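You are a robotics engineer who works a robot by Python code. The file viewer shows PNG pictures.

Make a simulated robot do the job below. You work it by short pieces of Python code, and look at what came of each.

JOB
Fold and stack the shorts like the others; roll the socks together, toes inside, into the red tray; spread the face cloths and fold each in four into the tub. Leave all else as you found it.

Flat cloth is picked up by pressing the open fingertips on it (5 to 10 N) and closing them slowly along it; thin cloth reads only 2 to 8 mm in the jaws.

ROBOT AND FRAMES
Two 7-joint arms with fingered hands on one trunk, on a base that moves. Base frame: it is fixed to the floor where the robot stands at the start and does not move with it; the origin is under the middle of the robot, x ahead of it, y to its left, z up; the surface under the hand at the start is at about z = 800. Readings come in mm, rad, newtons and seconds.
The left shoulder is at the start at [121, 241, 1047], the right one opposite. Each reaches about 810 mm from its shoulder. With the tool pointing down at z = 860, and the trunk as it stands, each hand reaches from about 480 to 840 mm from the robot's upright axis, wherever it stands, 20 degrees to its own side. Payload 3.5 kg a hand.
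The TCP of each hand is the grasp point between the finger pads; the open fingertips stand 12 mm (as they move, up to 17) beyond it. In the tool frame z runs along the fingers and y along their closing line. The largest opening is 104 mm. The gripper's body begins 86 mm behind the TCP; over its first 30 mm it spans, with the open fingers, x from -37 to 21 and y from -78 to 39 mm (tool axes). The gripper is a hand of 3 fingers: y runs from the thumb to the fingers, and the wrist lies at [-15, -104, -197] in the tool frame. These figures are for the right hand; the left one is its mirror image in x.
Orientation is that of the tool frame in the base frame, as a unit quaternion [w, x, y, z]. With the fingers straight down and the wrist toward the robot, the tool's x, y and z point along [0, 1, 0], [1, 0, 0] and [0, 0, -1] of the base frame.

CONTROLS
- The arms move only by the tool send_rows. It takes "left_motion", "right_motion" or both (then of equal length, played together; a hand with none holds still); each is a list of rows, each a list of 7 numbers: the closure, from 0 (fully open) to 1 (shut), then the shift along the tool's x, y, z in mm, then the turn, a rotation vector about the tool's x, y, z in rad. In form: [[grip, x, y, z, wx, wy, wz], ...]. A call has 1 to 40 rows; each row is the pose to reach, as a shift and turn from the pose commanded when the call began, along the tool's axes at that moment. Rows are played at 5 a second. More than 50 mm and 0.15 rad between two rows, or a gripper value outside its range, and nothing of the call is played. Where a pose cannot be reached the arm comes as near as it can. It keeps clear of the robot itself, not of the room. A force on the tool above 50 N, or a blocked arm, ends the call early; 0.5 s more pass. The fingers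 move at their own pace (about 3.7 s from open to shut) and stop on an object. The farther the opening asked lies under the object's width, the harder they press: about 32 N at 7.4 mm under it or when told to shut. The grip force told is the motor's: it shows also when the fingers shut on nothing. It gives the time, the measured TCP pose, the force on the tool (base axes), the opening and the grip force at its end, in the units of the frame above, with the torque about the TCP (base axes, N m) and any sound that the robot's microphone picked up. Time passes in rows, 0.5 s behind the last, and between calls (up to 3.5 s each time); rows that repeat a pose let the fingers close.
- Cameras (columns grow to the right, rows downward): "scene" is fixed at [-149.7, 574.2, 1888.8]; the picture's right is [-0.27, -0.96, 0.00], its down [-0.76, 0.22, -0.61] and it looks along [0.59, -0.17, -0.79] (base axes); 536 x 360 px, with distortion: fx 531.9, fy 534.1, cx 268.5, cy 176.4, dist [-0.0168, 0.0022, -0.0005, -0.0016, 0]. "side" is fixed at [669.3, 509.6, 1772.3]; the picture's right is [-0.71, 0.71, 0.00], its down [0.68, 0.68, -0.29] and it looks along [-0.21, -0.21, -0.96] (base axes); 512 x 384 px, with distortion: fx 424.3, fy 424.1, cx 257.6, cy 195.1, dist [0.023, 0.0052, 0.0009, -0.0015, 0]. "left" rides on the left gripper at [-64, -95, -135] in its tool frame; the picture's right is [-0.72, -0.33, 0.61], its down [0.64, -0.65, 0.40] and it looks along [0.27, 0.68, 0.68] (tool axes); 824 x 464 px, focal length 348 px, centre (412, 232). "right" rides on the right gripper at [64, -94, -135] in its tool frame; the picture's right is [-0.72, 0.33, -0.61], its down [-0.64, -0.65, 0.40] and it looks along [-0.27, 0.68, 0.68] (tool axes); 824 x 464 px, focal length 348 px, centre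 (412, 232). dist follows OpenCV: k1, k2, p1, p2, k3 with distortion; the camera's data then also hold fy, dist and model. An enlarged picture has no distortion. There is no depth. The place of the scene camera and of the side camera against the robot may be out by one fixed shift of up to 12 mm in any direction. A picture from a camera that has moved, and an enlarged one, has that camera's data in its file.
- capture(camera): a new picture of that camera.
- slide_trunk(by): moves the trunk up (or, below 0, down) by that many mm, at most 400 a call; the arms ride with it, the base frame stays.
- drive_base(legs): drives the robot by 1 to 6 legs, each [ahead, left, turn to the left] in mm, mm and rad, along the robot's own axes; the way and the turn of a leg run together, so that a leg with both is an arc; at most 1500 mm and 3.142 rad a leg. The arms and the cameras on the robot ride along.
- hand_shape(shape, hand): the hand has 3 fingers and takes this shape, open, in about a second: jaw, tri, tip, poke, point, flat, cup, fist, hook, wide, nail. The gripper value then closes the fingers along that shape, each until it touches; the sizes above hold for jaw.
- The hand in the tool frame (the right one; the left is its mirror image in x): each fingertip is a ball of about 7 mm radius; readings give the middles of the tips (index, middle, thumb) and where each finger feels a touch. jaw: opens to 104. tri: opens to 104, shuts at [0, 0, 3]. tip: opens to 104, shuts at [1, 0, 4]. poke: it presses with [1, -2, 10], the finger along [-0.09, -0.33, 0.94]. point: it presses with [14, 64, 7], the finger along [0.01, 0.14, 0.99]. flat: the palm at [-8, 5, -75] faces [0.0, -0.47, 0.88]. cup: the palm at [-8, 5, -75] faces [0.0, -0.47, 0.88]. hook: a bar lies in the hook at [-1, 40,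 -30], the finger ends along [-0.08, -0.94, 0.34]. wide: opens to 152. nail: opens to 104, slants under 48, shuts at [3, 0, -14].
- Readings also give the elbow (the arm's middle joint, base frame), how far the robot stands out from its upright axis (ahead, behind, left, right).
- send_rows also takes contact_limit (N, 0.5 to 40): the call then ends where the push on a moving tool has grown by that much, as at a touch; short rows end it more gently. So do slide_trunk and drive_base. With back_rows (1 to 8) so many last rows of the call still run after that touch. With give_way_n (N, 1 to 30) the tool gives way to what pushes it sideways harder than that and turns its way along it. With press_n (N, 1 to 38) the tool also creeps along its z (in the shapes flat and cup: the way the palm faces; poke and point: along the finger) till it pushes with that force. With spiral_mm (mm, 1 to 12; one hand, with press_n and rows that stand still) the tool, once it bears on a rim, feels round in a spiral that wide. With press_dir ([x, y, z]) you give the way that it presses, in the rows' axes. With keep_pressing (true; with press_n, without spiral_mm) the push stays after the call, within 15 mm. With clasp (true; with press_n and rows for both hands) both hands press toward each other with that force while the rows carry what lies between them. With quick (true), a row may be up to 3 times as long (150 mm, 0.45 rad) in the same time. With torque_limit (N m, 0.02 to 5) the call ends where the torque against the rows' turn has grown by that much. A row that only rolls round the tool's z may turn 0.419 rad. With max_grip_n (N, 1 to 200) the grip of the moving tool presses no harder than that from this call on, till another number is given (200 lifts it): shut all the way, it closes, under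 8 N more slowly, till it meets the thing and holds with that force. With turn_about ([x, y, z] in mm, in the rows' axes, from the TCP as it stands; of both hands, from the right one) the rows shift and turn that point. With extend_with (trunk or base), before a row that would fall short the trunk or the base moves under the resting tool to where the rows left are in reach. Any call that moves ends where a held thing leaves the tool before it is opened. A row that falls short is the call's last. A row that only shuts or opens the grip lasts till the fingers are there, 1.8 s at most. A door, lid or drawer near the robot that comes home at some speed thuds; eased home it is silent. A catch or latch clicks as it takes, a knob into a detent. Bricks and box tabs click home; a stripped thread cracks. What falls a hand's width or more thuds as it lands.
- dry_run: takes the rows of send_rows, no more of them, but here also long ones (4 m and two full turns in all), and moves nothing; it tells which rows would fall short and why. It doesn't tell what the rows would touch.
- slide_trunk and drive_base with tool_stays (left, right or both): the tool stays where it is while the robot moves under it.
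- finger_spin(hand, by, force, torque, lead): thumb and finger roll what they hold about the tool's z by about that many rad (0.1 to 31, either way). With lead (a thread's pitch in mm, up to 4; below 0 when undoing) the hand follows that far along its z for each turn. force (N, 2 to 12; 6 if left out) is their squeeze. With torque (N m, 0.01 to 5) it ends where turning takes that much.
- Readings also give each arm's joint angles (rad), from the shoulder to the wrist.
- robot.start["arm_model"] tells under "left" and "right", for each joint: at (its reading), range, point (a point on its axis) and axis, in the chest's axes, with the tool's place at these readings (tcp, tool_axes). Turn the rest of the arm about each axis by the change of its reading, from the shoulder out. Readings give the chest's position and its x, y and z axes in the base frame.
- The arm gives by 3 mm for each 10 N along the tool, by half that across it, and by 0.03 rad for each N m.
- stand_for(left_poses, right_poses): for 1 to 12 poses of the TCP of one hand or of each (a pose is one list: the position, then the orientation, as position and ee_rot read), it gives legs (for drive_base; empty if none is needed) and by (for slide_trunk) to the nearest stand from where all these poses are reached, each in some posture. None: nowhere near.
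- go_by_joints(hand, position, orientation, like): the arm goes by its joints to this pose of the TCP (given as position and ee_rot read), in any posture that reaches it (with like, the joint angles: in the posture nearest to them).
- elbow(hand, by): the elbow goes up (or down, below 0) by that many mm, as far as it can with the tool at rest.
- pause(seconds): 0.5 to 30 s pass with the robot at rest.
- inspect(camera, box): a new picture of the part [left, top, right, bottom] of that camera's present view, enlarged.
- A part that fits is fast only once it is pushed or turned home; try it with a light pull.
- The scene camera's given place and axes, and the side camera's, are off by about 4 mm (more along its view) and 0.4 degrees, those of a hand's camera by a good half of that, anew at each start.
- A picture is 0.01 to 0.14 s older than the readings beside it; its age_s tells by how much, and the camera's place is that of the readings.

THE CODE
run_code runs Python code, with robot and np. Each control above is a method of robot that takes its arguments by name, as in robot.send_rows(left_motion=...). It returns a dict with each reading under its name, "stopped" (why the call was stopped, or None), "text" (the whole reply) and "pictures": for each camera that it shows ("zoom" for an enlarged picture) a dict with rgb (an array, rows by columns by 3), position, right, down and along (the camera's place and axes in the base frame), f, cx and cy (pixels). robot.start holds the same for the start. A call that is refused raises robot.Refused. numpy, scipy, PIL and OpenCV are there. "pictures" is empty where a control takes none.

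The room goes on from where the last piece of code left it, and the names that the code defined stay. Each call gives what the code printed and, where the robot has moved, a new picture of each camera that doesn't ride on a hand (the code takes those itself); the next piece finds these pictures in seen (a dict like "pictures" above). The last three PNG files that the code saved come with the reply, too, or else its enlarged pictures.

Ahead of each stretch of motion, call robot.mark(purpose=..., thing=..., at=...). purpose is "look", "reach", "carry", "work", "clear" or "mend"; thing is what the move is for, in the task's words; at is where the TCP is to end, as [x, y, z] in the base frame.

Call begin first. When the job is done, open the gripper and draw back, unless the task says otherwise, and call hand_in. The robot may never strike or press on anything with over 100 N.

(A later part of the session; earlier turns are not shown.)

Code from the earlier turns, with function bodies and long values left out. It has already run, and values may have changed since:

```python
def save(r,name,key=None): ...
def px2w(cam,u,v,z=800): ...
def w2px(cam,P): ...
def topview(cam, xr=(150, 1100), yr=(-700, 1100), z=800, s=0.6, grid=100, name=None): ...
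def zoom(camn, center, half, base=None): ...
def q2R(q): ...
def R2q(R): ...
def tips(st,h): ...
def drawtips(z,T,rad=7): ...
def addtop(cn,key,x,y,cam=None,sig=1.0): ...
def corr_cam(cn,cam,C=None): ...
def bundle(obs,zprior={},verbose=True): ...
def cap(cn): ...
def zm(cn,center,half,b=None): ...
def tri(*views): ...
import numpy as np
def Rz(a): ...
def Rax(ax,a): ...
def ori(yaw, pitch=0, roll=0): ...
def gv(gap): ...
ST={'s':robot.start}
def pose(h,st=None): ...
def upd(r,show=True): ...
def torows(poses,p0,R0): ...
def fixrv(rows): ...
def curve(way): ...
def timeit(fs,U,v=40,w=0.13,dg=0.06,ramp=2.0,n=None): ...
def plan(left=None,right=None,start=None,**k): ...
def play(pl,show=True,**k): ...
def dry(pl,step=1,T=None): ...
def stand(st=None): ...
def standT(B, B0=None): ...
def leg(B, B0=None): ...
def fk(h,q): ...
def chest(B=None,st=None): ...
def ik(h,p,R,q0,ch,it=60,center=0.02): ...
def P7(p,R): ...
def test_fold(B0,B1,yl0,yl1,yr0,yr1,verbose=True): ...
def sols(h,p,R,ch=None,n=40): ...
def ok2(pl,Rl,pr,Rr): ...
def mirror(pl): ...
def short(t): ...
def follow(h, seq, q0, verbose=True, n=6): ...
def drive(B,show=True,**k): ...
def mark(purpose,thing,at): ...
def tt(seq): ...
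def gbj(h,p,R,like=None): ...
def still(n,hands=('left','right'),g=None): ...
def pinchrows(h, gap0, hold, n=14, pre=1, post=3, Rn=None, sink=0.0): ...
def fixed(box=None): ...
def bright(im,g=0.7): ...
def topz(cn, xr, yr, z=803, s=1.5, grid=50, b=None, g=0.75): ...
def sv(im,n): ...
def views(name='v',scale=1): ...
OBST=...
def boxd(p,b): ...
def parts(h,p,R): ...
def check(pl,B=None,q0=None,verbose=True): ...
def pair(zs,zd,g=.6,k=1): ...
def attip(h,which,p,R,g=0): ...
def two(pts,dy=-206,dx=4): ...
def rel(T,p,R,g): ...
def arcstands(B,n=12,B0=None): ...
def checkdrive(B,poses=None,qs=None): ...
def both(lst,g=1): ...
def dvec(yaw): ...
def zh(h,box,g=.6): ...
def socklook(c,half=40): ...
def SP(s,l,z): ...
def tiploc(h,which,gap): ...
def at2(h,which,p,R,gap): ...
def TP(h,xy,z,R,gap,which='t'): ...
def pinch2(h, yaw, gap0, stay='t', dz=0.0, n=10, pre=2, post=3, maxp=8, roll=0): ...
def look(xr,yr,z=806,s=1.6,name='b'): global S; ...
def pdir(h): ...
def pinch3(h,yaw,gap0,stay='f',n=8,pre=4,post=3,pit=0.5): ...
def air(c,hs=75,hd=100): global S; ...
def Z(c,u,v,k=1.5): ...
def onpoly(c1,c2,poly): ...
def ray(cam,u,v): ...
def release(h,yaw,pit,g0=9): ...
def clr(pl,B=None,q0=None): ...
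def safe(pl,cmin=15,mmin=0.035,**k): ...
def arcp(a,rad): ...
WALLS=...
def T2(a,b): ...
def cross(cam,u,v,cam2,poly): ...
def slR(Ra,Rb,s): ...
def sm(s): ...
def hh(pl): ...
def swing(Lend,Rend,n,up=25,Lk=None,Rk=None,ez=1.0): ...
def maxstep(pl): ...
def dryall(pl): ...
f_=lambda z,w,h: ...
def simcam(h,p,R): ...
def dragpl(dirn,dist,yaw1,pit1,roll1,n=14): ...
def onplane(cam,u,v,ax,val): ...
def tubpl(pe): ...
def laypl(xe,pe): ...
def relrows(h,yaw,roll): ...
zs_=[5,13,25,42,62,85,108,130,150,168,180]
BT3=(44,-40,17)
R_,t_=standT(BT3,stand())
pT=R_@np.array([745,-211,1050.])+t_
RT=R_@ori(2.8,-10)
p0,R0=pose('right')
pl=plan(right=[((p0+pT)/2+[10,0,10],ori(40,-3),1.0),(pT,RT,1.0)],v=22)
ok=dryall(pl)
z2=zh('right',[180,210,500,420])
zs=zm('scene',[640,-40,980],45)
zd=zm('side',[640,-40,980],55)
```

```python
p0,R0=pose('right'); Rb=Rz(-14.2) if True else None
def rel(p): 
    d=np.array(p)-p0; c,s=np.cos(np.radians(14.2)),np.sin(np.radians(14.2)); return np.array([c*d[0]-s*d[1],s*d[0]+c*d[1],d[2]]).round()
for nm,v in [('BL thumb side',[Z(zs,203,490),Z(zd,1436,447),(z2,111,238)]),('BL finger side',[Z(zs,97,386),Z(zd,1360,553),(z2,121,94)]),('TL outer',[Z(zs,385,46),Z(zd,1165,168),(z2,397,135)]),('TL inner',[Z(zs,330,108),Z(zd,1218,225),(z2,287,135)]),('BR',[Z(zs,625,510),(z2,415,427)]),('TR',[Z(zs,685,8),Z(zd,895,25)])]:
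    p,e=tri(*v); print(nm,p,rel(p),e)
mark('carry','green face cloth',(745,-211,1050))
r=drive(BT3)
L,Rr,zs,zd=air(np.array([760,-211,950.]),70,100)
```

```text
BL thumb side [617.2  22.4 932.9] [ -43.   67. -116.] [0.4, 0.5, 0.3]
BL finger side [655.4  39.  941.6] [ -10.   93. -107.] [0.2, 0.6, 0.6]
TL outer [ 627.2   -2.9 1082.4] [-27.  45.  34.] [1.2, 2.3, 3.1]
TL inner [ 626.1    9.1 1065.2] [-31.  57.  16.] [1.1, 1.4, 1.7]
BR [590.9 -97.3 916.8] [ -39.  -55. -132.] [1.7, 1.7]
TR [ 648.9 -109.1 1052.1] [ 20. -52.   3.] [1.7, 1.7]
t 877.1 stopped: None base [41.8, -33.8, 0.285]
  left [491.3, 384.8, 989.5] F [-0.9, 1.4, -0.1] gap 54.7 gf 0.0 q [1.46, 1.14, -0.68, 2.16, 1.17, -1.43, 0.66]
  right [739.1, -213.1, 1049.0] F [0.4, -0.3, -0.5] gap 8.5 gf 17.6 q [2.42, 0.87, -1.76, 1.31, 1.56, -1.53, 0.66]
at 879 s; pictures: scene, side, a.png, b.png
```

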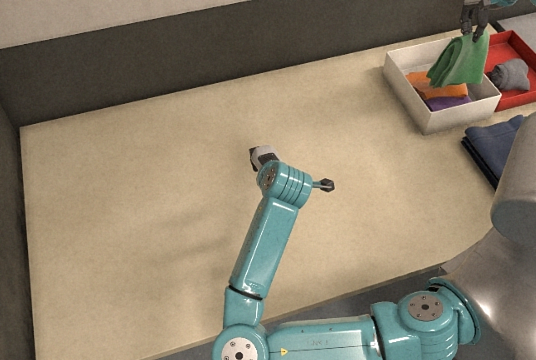

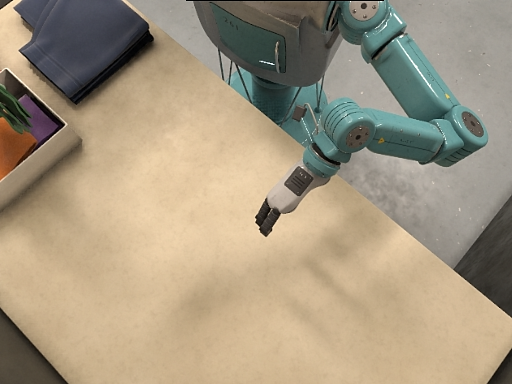

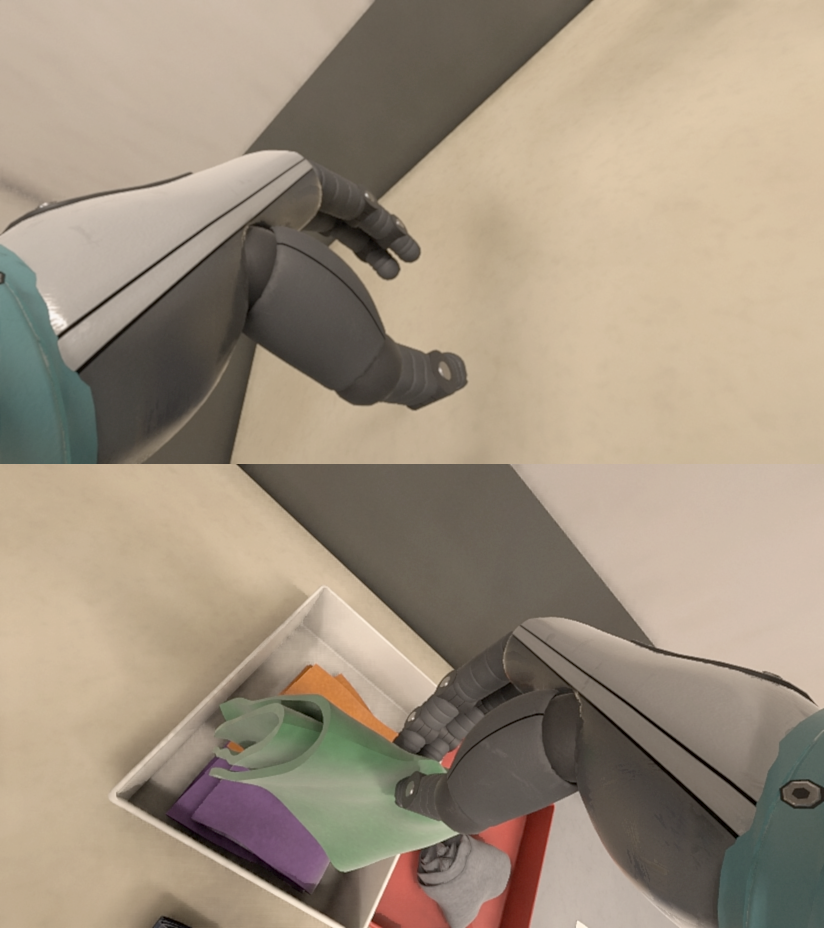

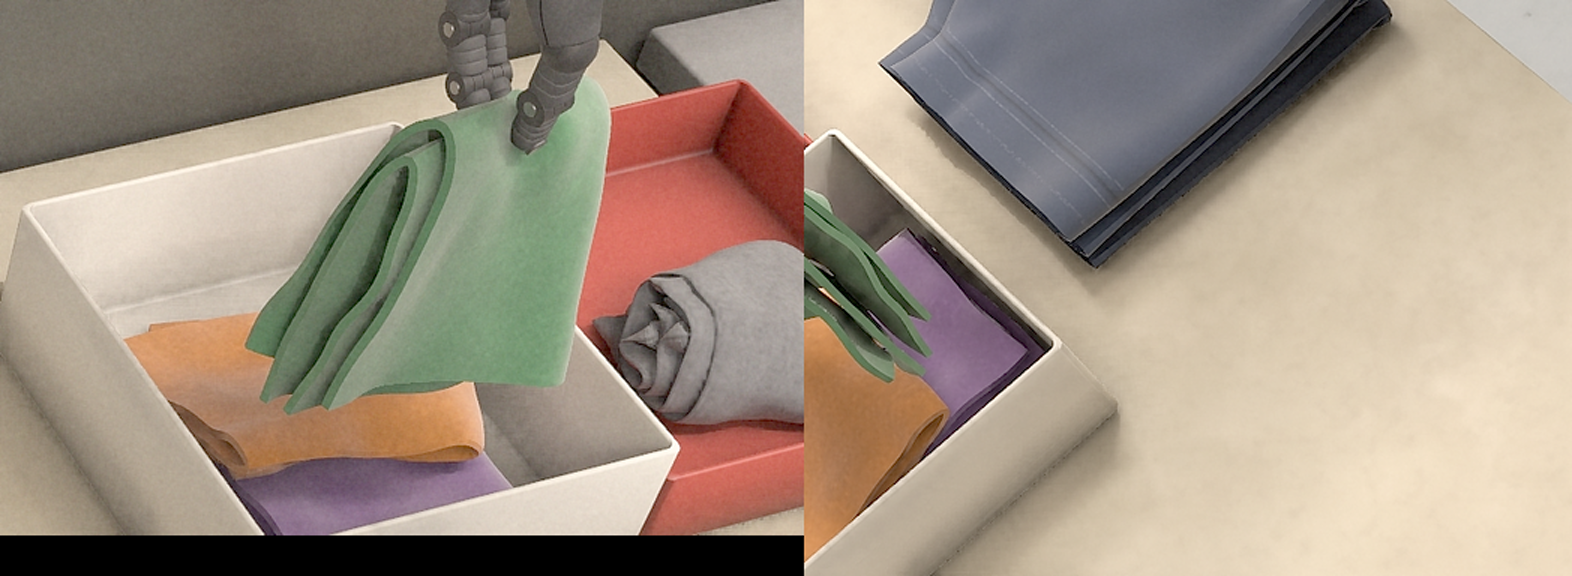

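```python
p0,R0=pose('right')
for nm,v in [('BL thumb side',[Z(zs,328,408),Z(zd,928,318),(Rr,210,308)]),('BL finger side',[Z(zs,247,346),Z(zd,888,380),(Rr,220,241)]),('BR',[Z(zs,558,385),(Rr,342,406)]),('TL',[Z(zs,440,117),(Rr,330,248)])]:
    p,e=tri(*v); print(nm,p,(p-p0).round(),e)
OBST.pop('tub',None); OBST.update(WALLS)
y=-223
pts=[(738,1035,-10,-1),(736,1012,-10,-3),(733,988,-10,-4),(731,968,-11,-5),(735,955,-13,-5),(749,947,-16,-5),(765,938,-19,-5),(782,927,-21,-4),(797,914,-23,-3),(810,900,-24,-2),(820,887,-25,-1),(826,877,-25,0),(829,871,-25,0)]
ys=[-216,-220,-223,-224,-224,-224,-223,-222,-221,-220,-219,-218,-218]
pl={'right':[(np.array([x,yy,z],float),ori(2.8,pt,rl),1.0) for (x,z,pt,rl),yy in zip(pts,ys)]}
check(pl); ok=dryall(pl)
```

```text
BL thumb side [ 702.2 -146.7  931.4] [ -37.   66. -118.] [0.4, 1.5, 1.2]
BL finger side [ 738.8 -121.4  943.2] [  -0.   92. -106.] [0.4, 2.9, 2.8]
BR [ 701.2 -270.3  914.9] [ -38.  -57. -134.] [0.1, 0.1]
TL [ 721.3 -165.8 1077. ] [-18.  47.  28.] [1.6, 1.6]
right clearance (50, 'palm', 'tubF', 12) joint margin (np.float64(0.33), 4, 10) ikerr 16 q_end [ 1.96  0.45 -1.8   0.36  1.75 -1.39  0.14]
right hand would fall short: row 11, 12, 13 (row 11: the arm is stretched; short by 9.0 mm and 0.017 rad; the last pose is in reach with the trunk moved by -50.0 mm; with extend_with the robot looks for a place from which the rows are in reach)
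right fingertips at the last pose, as now bent (base frame): [[836.0, -213.0, 865.0], [841.0, -228.0, 861.0], [820.0, -227.0, 873.0]]
at 879 s; pictures: scene, side
```

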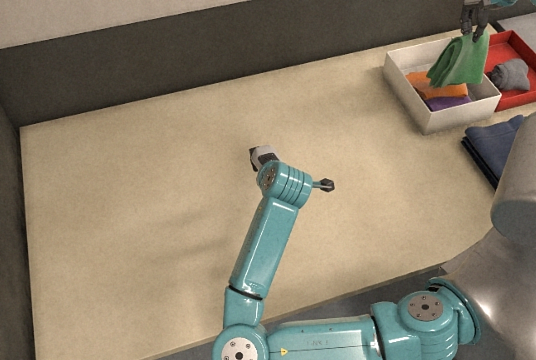

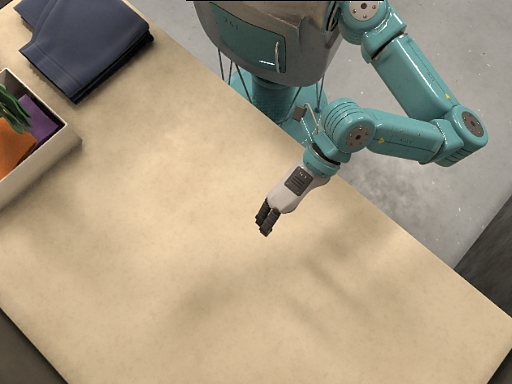

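```python
pts=[(738,1035,-10,-1),(736,1012,-10,-3),(733,988,-10,-4),(731,968,-11,-5),(735,955,-13,-5),(749,947,-15,-5),(765,938,-17,-5),(782,927,-18,-4),(797,914,-19,-3),(810,900,-19,-2),(820,887,-19,-1),(826,877,-19,0),(828,871,-19,0)]
pl={'right':[(np.array([x,yy,z],float),ori(2.8,pt,rl),1.0) for (x,z,pt,rl),yy in zip(pts,ys)]}
check(pl); ok=dryall(pl)
mark('carry','green face cloth',(828,-218,871))
if ok:
    r=safe(pl)
    L,Rr,zs,zd=air(np.array([780,-211,865.]),55,85)
```

```text
right clearance (59, 'palm', 'tubF', 12) joint margin (np.float64(0.49), 6, 0) ikerr 0 q_end [ 1.98  0.54 -1.78  0.55  1.68 -1.29  0.24]
every row is in reach
right fingertips at the last pose, as now bent (base frame): [[835.0, -213.0, 865.0], [841.0, -228.0, 862.0], [819.0, -227.0, 872.0]]
t 881.6 stopped: None base [41.8, -34.3, 0.285]
  left [491.2, 384.2, 989.6] F [-0.7, 1.3, -0.5] gap 54.7 gf 0.1 q [1.46, 1.14, -0.68, 2.16, 1.17, -1.44, 0.66]
  right [828.1, -218.3, 871.0] F [-0.2, -0.5, 1.2] gap 8.3 gf 18.1 q [1.98, 0.55, -1.75, 0.56, 1.64, -1.3, 0.26]
   > right joints allow a turn about the tool's z of: [0.524, -0.175]
at 882 s; pictures: scene, side, a.png, b.png
```

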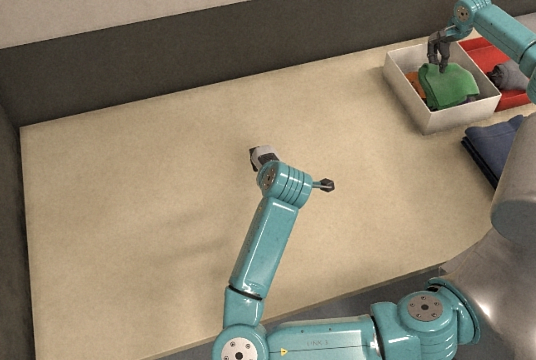

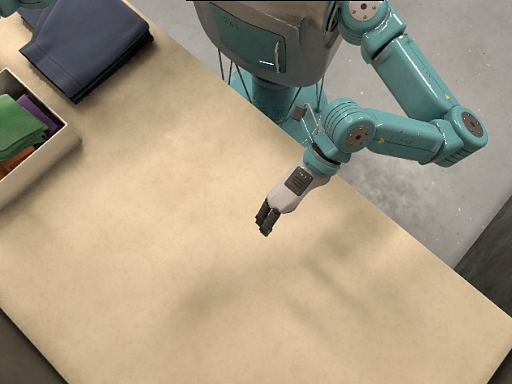

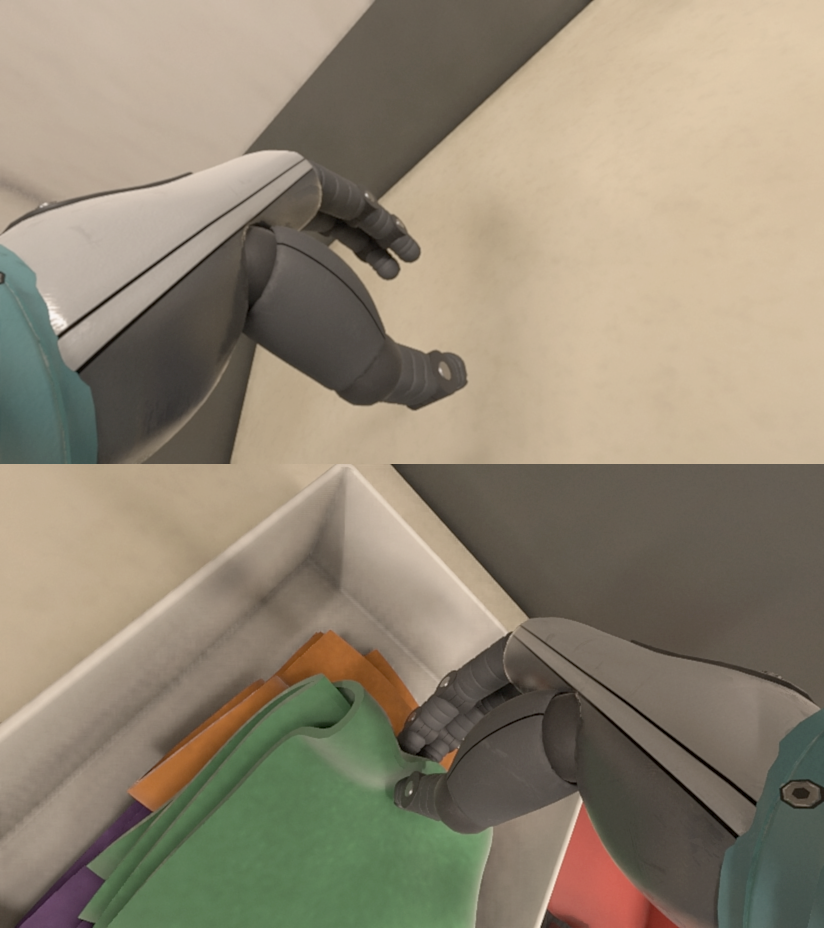

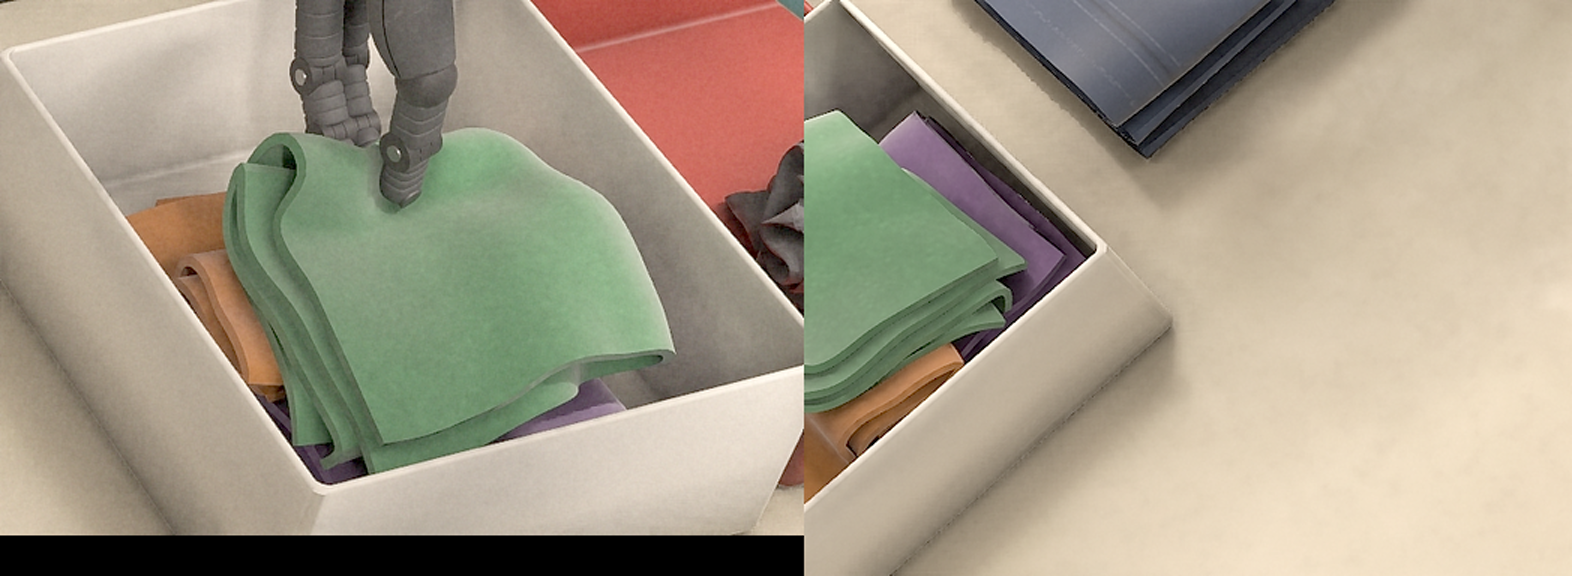

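```python
z2=zh('right',[50,150,460,464]); zs2=zm('scene',[780,-165,850],32); zd2=zm('side',[770,-160,850],42)
sv(bright(z2['rgb'],.55),'a.png'); sv(pair(zs2,zd2,k=1.5),'b.png')
```

```text
at 882 s; pictures: a.png, b.png
```

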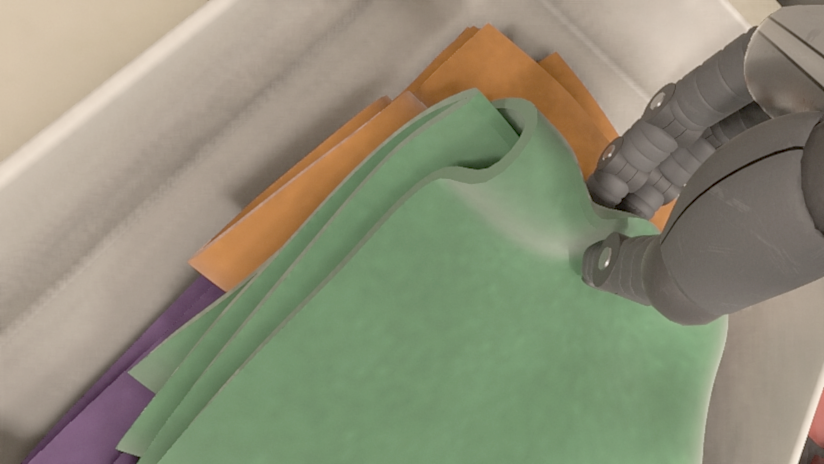

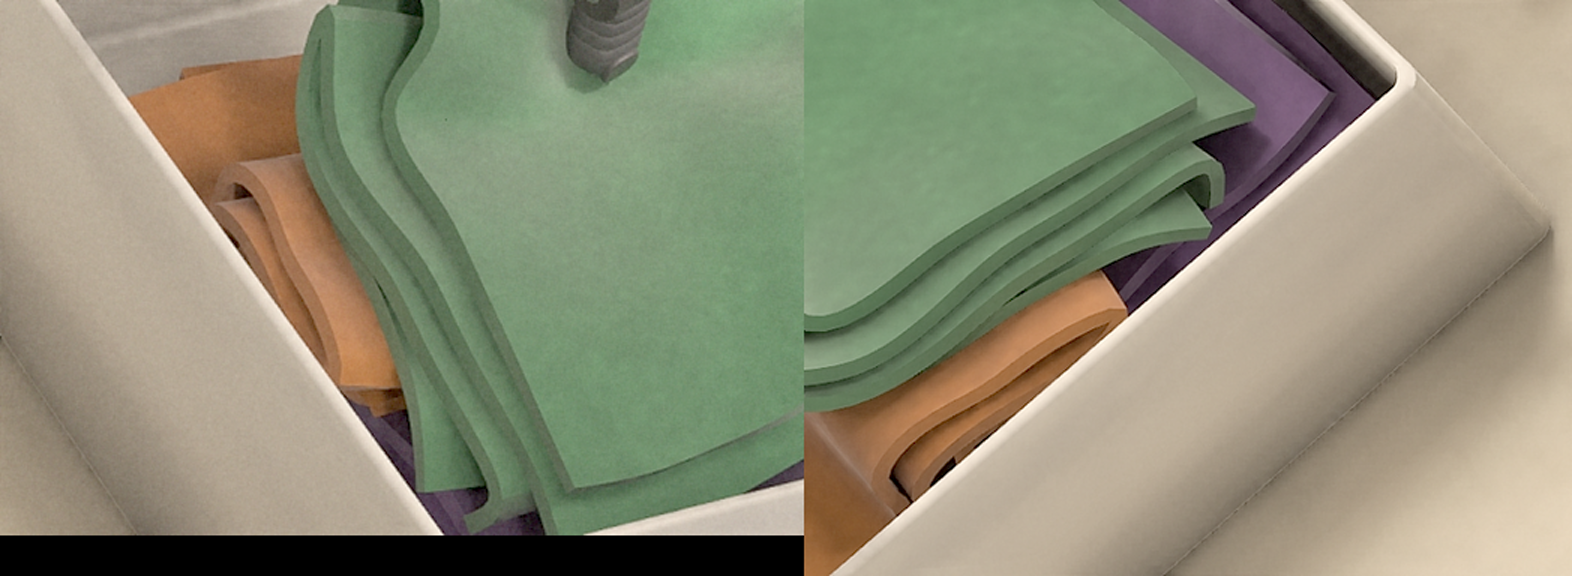

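```python
zs,zd=zs2,zd2
print('O near-left',tri(Z(zs,340,388),Z(zd,1127,312),(z2,190,263)))
print('O kink top',tri(Z(zs,238,166),Z(zd,880,465),(z2,407,92)))
print('O kink L2',tri(Z(zs,217,204),(z2,386,97)))
print('O L4 far',tri(Z(zs,183,68),(z2,555,53)))
for z in (812,818,824): print('O far-left',z,px2w(z2,488,25,z).round())
print('G top corner',tri(Z(zs,572,488),Z(zd,1196,100)))
print('G bottom corner',tri(Z(zs,420,490),Z(zd,1211,232),(z2,129,372)))
print('G 3rd corner',tri(Z(zs,468,528),Z(zd,1219,207)))
print('G inner ridge',tri(Z(zs,330,7),(z2,476,90)))
```

```text
O near-left (array([ 751.3, -135.9,  850.3]), [0.5, 1.1, 0.8])
O kink top (array([ 822.4, -144.1,  852.4]), [1.0, 1.4, 2.1])
O kink L2 (array([ 820.4, -139.7,  842.6]), [0.6, 0.6])
O L4 far (array([ 898.2, -176.2,  808.1]), [0.0, 0.0])
O far-left 812 [ 882. -145.  812.]
O far-left 818 [ 880. -145.  818.]
O far-left 824 [ 877. -145.  824.]
G top corner (array([ 703.7, -167.3,  856. ]), [0.5, 0.5])
G bottom corner (array([ 723.1, -144. ,  843.1]), [0.7, 1.1, 1.2])
G 3rd corner (array([ 719.2, -156.5,  831.2]), [0.2, 0.2])
G inner ridge (array([ 827. , -158.8,  891.5]), [0.8, 0.8])
at 882 s; pictures: none, as the robot has not moved
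```

```python
T=tips(ST['s'],'right'); print(T.round()); tx,ty,tz=T[2]
seq=[(0,0,-19,16),(0,0,-17,22),(1,-1,-13,27),(3,-2,-9,31),(6,-3,-5,33),(8,-2,-1,33),(9,8,2,34),(7,26,4,37),(0,50,5,43),(-15,76,6,49),(-35,100,6,55)]
rows=[]
for i,(dx,dz,pt,g_) in enumerate(seq):
    Ri=ori(2.8,pt); ge=g_-(3 if i<4 else 0)
    rows.append((np.array([tx+dx,ty,tz+dz])-Ri@tiploc('right','t',ge),Ri,gv(g_)))
rows=[rows[0]]+rows
pl={'right':rows}; check(pl); ok=dryall(pl); print([r_[0].round().tolist() for r_ in rows])
mark('clear','green face cloth',rows[-1][0])
if ok:
    r=safe(pl)
    L,Rr,zs,zd=air(np.array([785,-211,860.]),52,80)
```

```text
[[ 835. -213.  865.]
 [ 841. -228.  863.]
 [ 818. -226.  873.]]
right clearance (56, 'palm', 'tubF', 0) joint margin (np.float64(0.44), 4, 0) ikerr 0 q_end [ 2.25  0.94 -1.8   1.37  1.3  -1.12  0.73]
every row is in reach
right fingertips at the last pose, as now bent (base frame): [[826.0, -219.0, 977.0], [832.0, -235.0, 976.0], [808.0, -232.0, 976.0]]
[[832.0, -226.0, 871.0], [832.0, -226.0, 871.0], [835.0, -226.0, 870.0], [838.0, -226.0, 870.0], [842.0, -225.0, 870.0], [848.0, -225.0, 870.0], [850.0, -225.0, 873.0], [851.0, -225.0, 884.0], [851.0, -225.0, 903.0], [846.0, -225.0, 928.0], [834.0, -225.0, 954.0], [817.0, -225.0, 979.0]]
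t 885.4 stopped: None base [41.5, -34.4, 0.285]
  left [491.2, 384.1, 989.7] F [-0.9, 0.9, -0.6] gap 54.7 gf 0.1 q [1.46, 1.14, -0.68, 2.16, 1.17, -1.43, 0.66]
  right [817.4, -224.4, 978.9] F [0.8, 0.0, -0.5] gap 52.7 gf 0.1 q [2.26, 0.94, -1.82, 1.37, 1.32, -1.1, 0.73]
   > right joints allow a turn about the tool's z of: [1.571, -1.222]
at 885 s; pictures: scene, side, a.png, b.png
```

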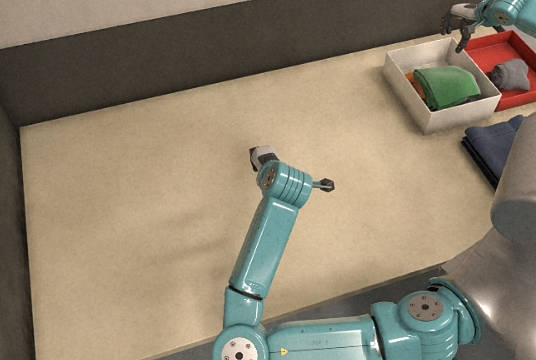

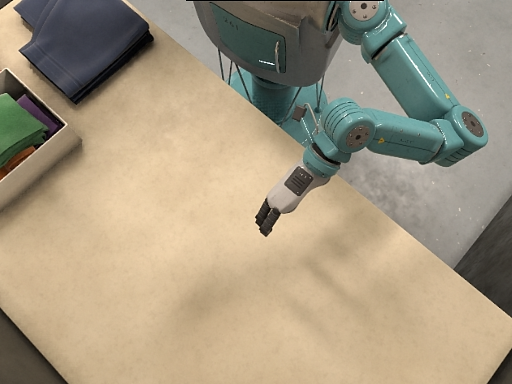

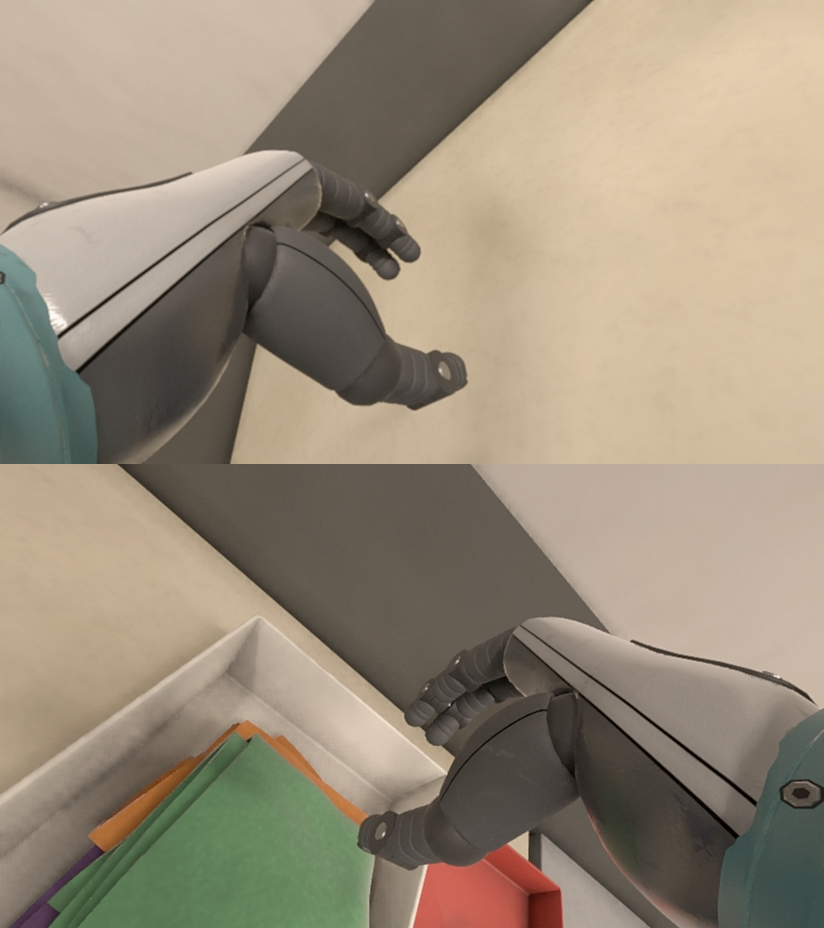

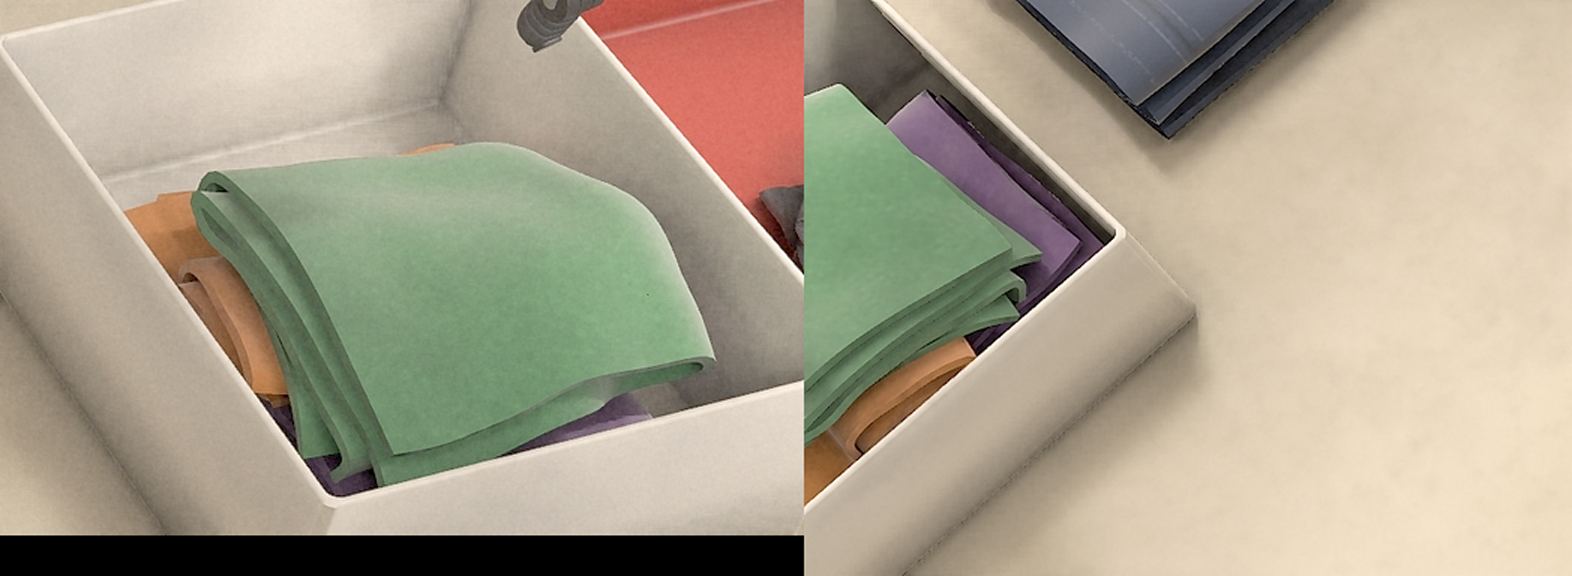

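```python
print('G fold left',tri(Z(zs,212,173),(Rr,256,272)))
print('G near-left',tri(Z(zs,393,452),Z(zd,1012,251)))
print('G near-right',tri(Z(zs,712,358),Z(zd,840,84)))
print('rim near-left',tri(Z(zs,335,501),Z(zd,1122,232)),'rim far-left',tri(Z(zs,2,37),(Rr,258,153)))
polyE=np.array([(212,173),(240,185),(270,218),(300,270),(325,320),(360,390),(393,452)])/1.5
for u,v in [(960,280),(910,305),(860,335),(820,368)]:
    print(cross(*Z(zd,u,v),zs,polyE))
st=robot.start['pictures']
now=robot.capture(camera='scene')['pictures']['scene']; now2=robot.capture(camera='side')['pictures']['side']
sv(np.vstack([np.hstack([f_(st['scene'],804,540),f_(now,804,540)]),np.hstack([f_(st['side'],804,603),f_(now2,804,603)])]),'a.png')
zt=zm('scene',[790,-440,830],45); sv(f_(zt,900,600),'b.png')
zq=zm('side',[480,-330,850],90); sv(f_(zq,900,675),'c.png')
```

```text
G fold left (array([ 846.8, -160.6,  866.4]), [0.3, 0.3])
G near-left (array([ 705.4, -166.1,  854.7]), [0.2, 0.2])
G near-right (array([ 710.7, -294.4,  863.1]), [0.8, 0.8])
rim near-left (array([ 660.5, -111.7,  889.4]), [0.1, 0.1]) rim far-left (array([912.1, -98.9, 892.4]), [0.4, 0.4])
(array([ 692.,  210., 1373.]), np.float64(761.5))
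(array([ 703.,  209., 1375.]), np.float64(782.5))
(array([ 715.,  208., 1377.]), np.float64(804.7))
(array([ 725.,  209., 1377.]), np.float64(824.6))
at 885 s; pictures: a.png, b.png, c.png
```

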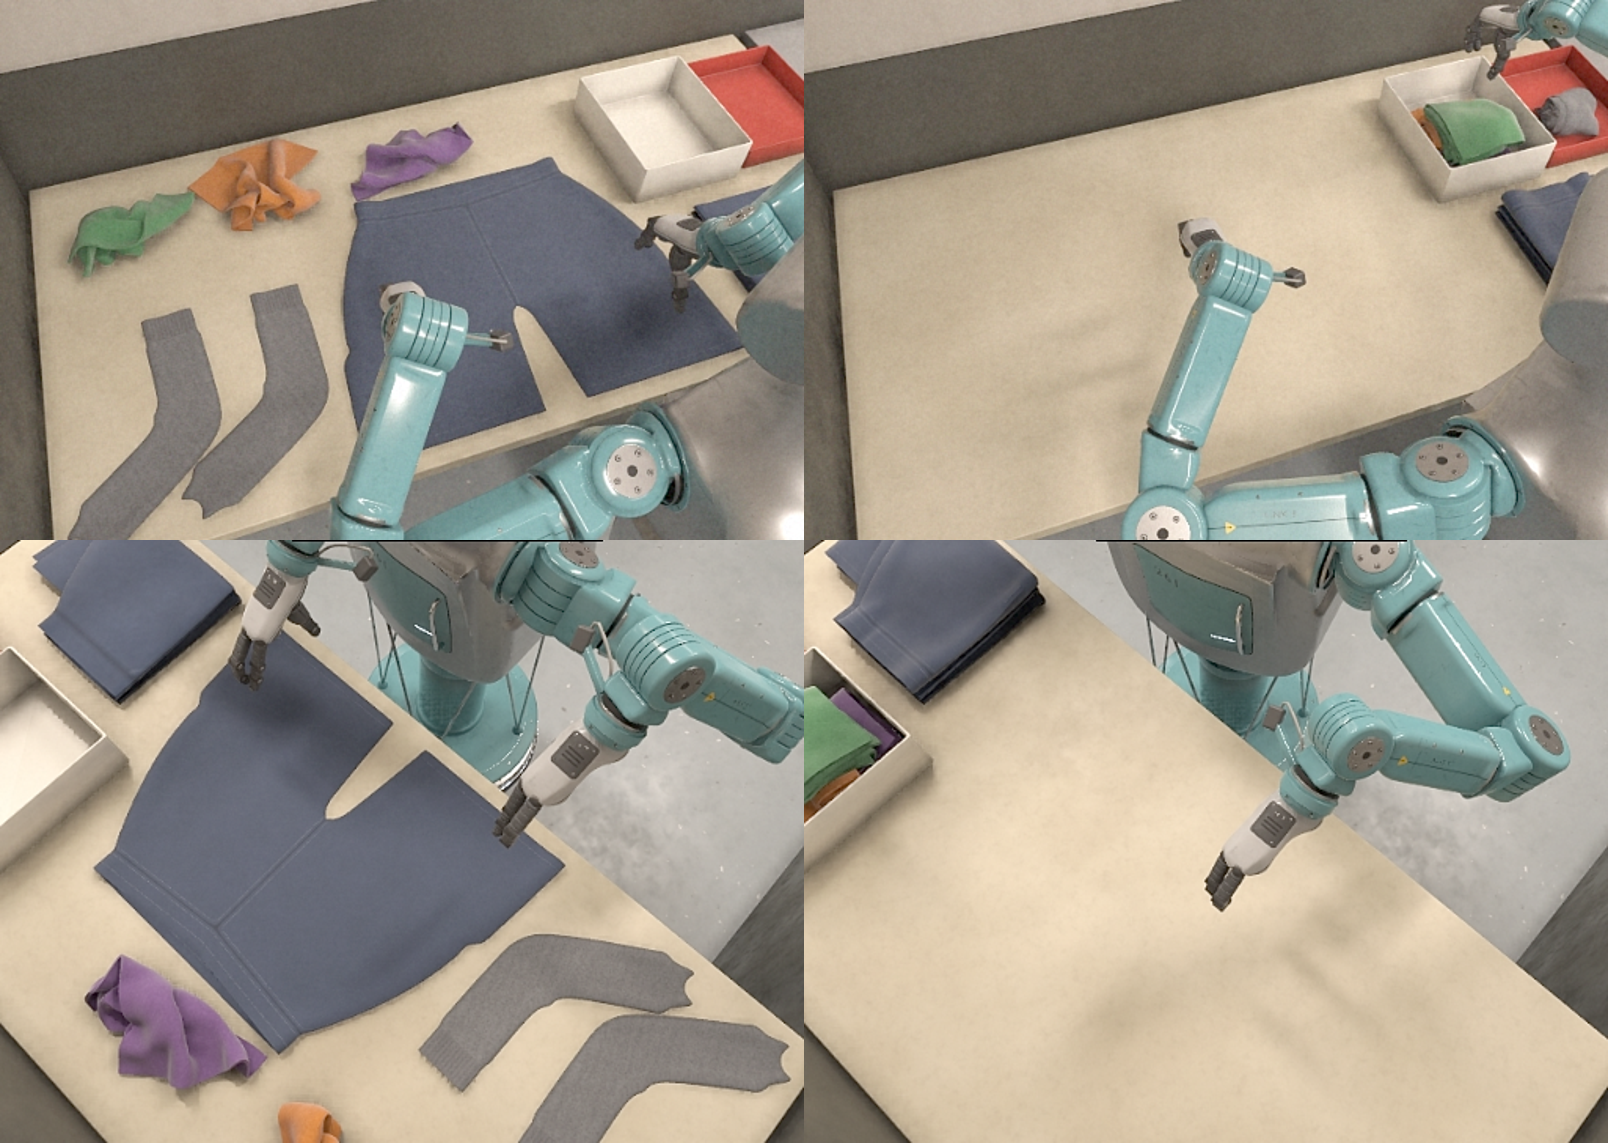

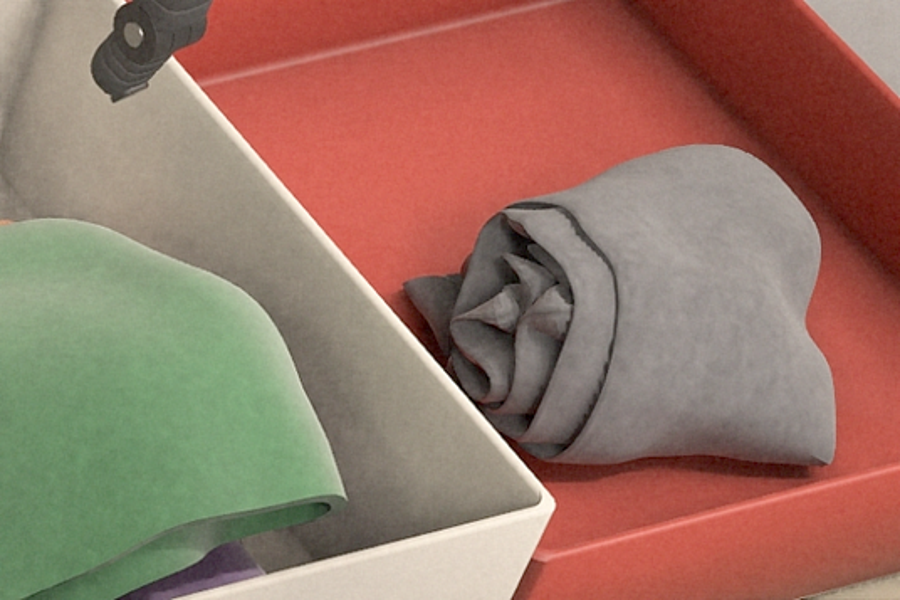

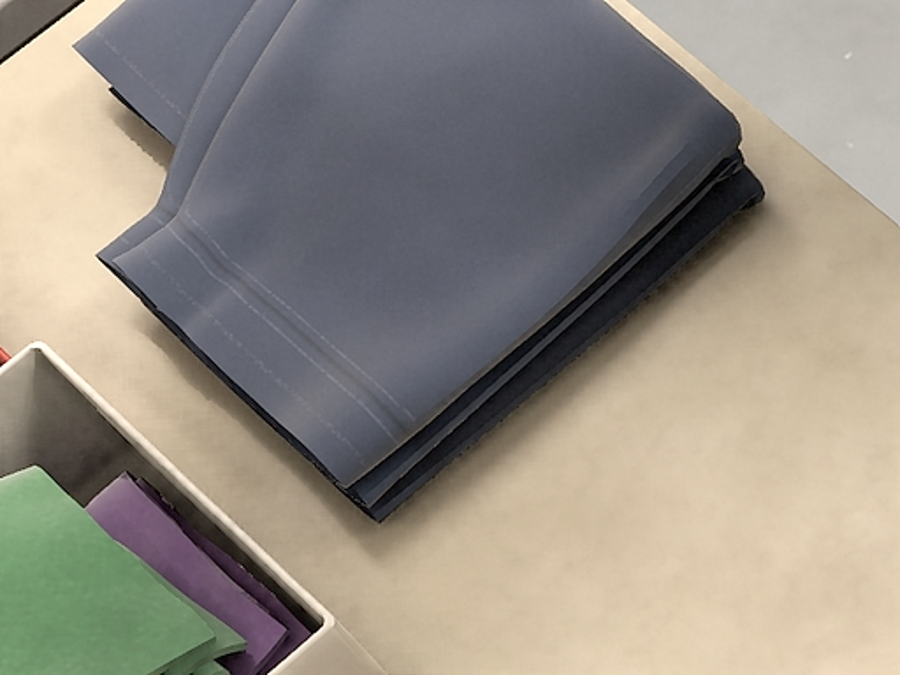

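```python
for k in WALLS: OBST.pop(k,None)
OBST['tub']=([655,-326,800],[925,-96,892])
pL,RL=pose('left'); pR,RR=pose('right'); print(pL,pR,ST['s']['time'])
pe=np.array([620,-130,1050.])
plR=plan(right=[((735,-190,1030),ori(8,8),gv(80)),(pe,ori(16,12),0.0)],v=22)['right']
n=len(plR)
plL=[(pL,RL,gv(min(104,55+(104-55)*(i+1)/n))) for i in range(n)]
pl={'left':plL,'right':plR}; check(pl); print(n,hh(pl)); ok=dryall(pl)
mark('clear','face cloths',pe)
if ok:
    r=safe(pl,cmin=20)
    S={'scene':robot.capture(camera='scene')['pictures']['scene'],'side':robot.capture(camera='side')['pictures']['side']}
    zs=zm('scene',[790,-290,850],80); sv(f_(zs,1072,720),'a.png')
    Rr=cap('right'); sv(bright(Rr['rgb']),'b.png')
```

```text
[491.2 384.1 989.7] [ 817.4 -224.4  978.9] 885.4
left clearance (195, 'elbow', 'table', 0) joint margin (np.float64(0.35), 4, 0) ikerr 0 q_end [ 1.46  1.14 -0.68  2.16  1.17 -1.43  0.66]
right clearance (146, 'palm', 'tub', 0) joint margin (np.float64(0.33), 4, 12) ikerr 0 q_end [ 2.53  1.1  -1.71  2.18  1.34 -1.38  1.11]
13 (376, 'cam', 'cam', 12)
every row is in reach
left fingertips at the last pose, as now bent (base frame): [[525.0, 381.0, 993.0], [525.0, 398.0, 993.0], [456.0, 382.0, 979.0]]
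right fingertips at the last pose, as now bent (base frame): [[651.0, -115.0, 1053.0], [656.0, -131.0, 1053.0], [588.0, -139.0, 1039.0]]
t 889.1 stopped: None base [41.5, -34.4, 0.285]
  left [490.5, 385.1, 989.7] F [-1.3, 0.4, -0.3] gap 98.2 gf 0.1 q [1.46, 1.15, -0.68, 2.16, 1.17, -1.43, 0.66]
  right [620.3, -129.9, 1049.1] F [0.7, 0.4, -0.6] gap 101.9 gf 0.0 q [2.54, 1.1, -1.72, 2.19, 1.33, -1.38, 1.12]
   > left joints allow a turn about the tool's z of: [3.491, -2.618]
   > right joints allow a turn about the tool's z of: [2.443, -3.665]
at 889 s; pictures: scene, side, a.png, b.png
```

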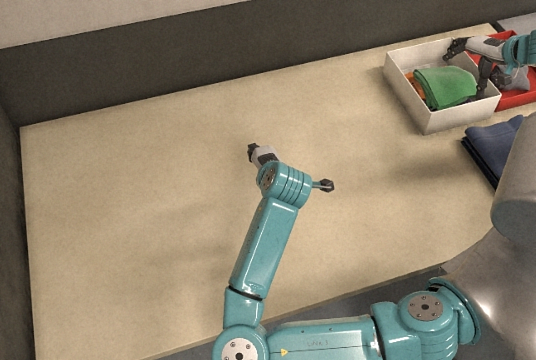

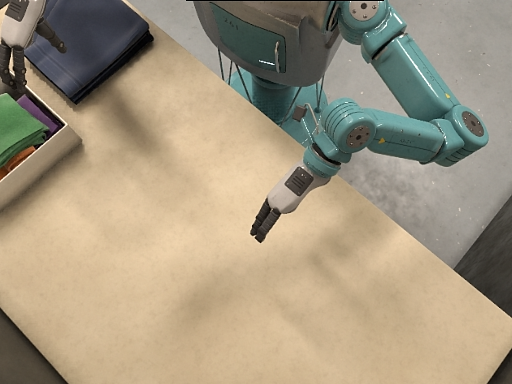

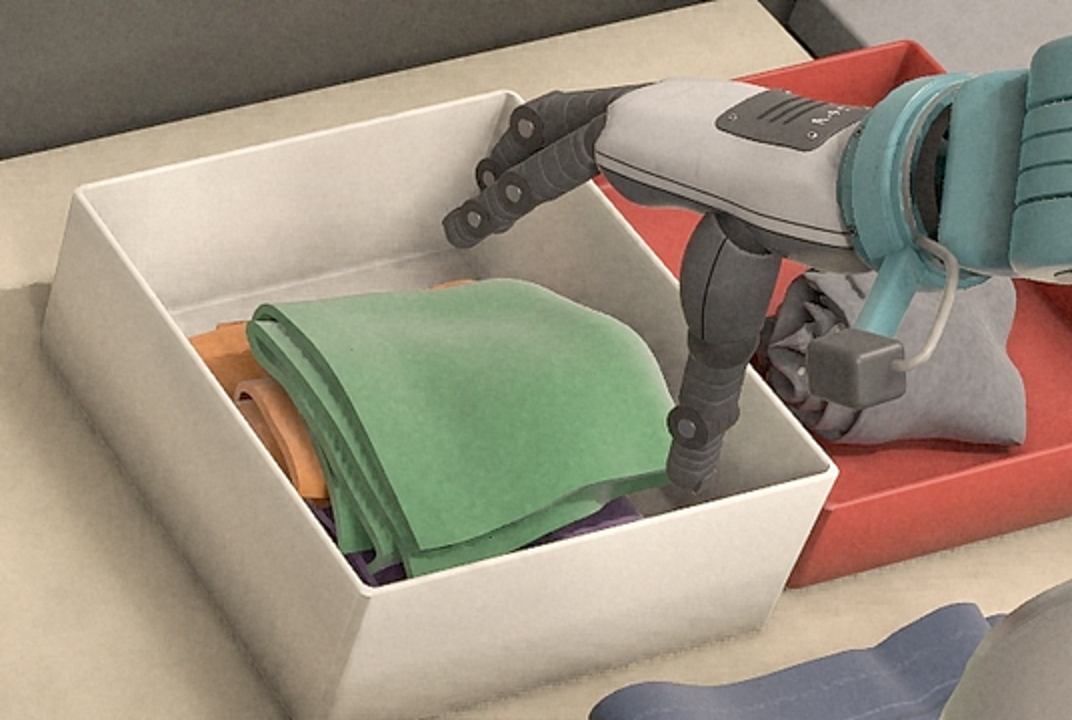

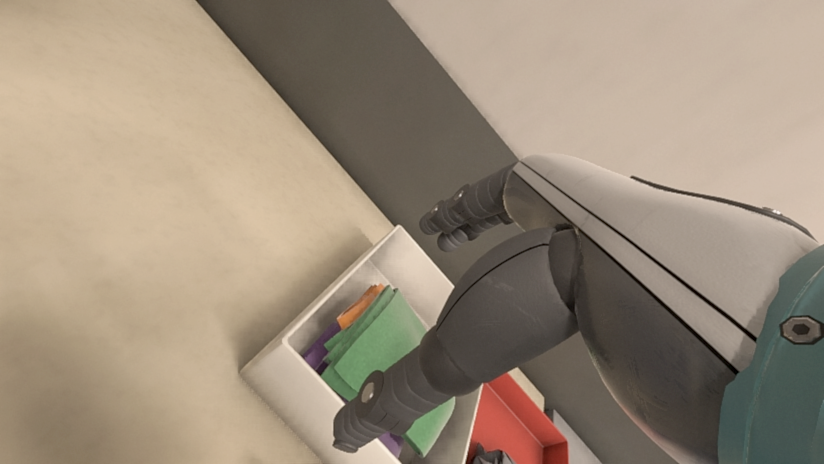

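Request:
hand_in()

```text
Handed in.
```

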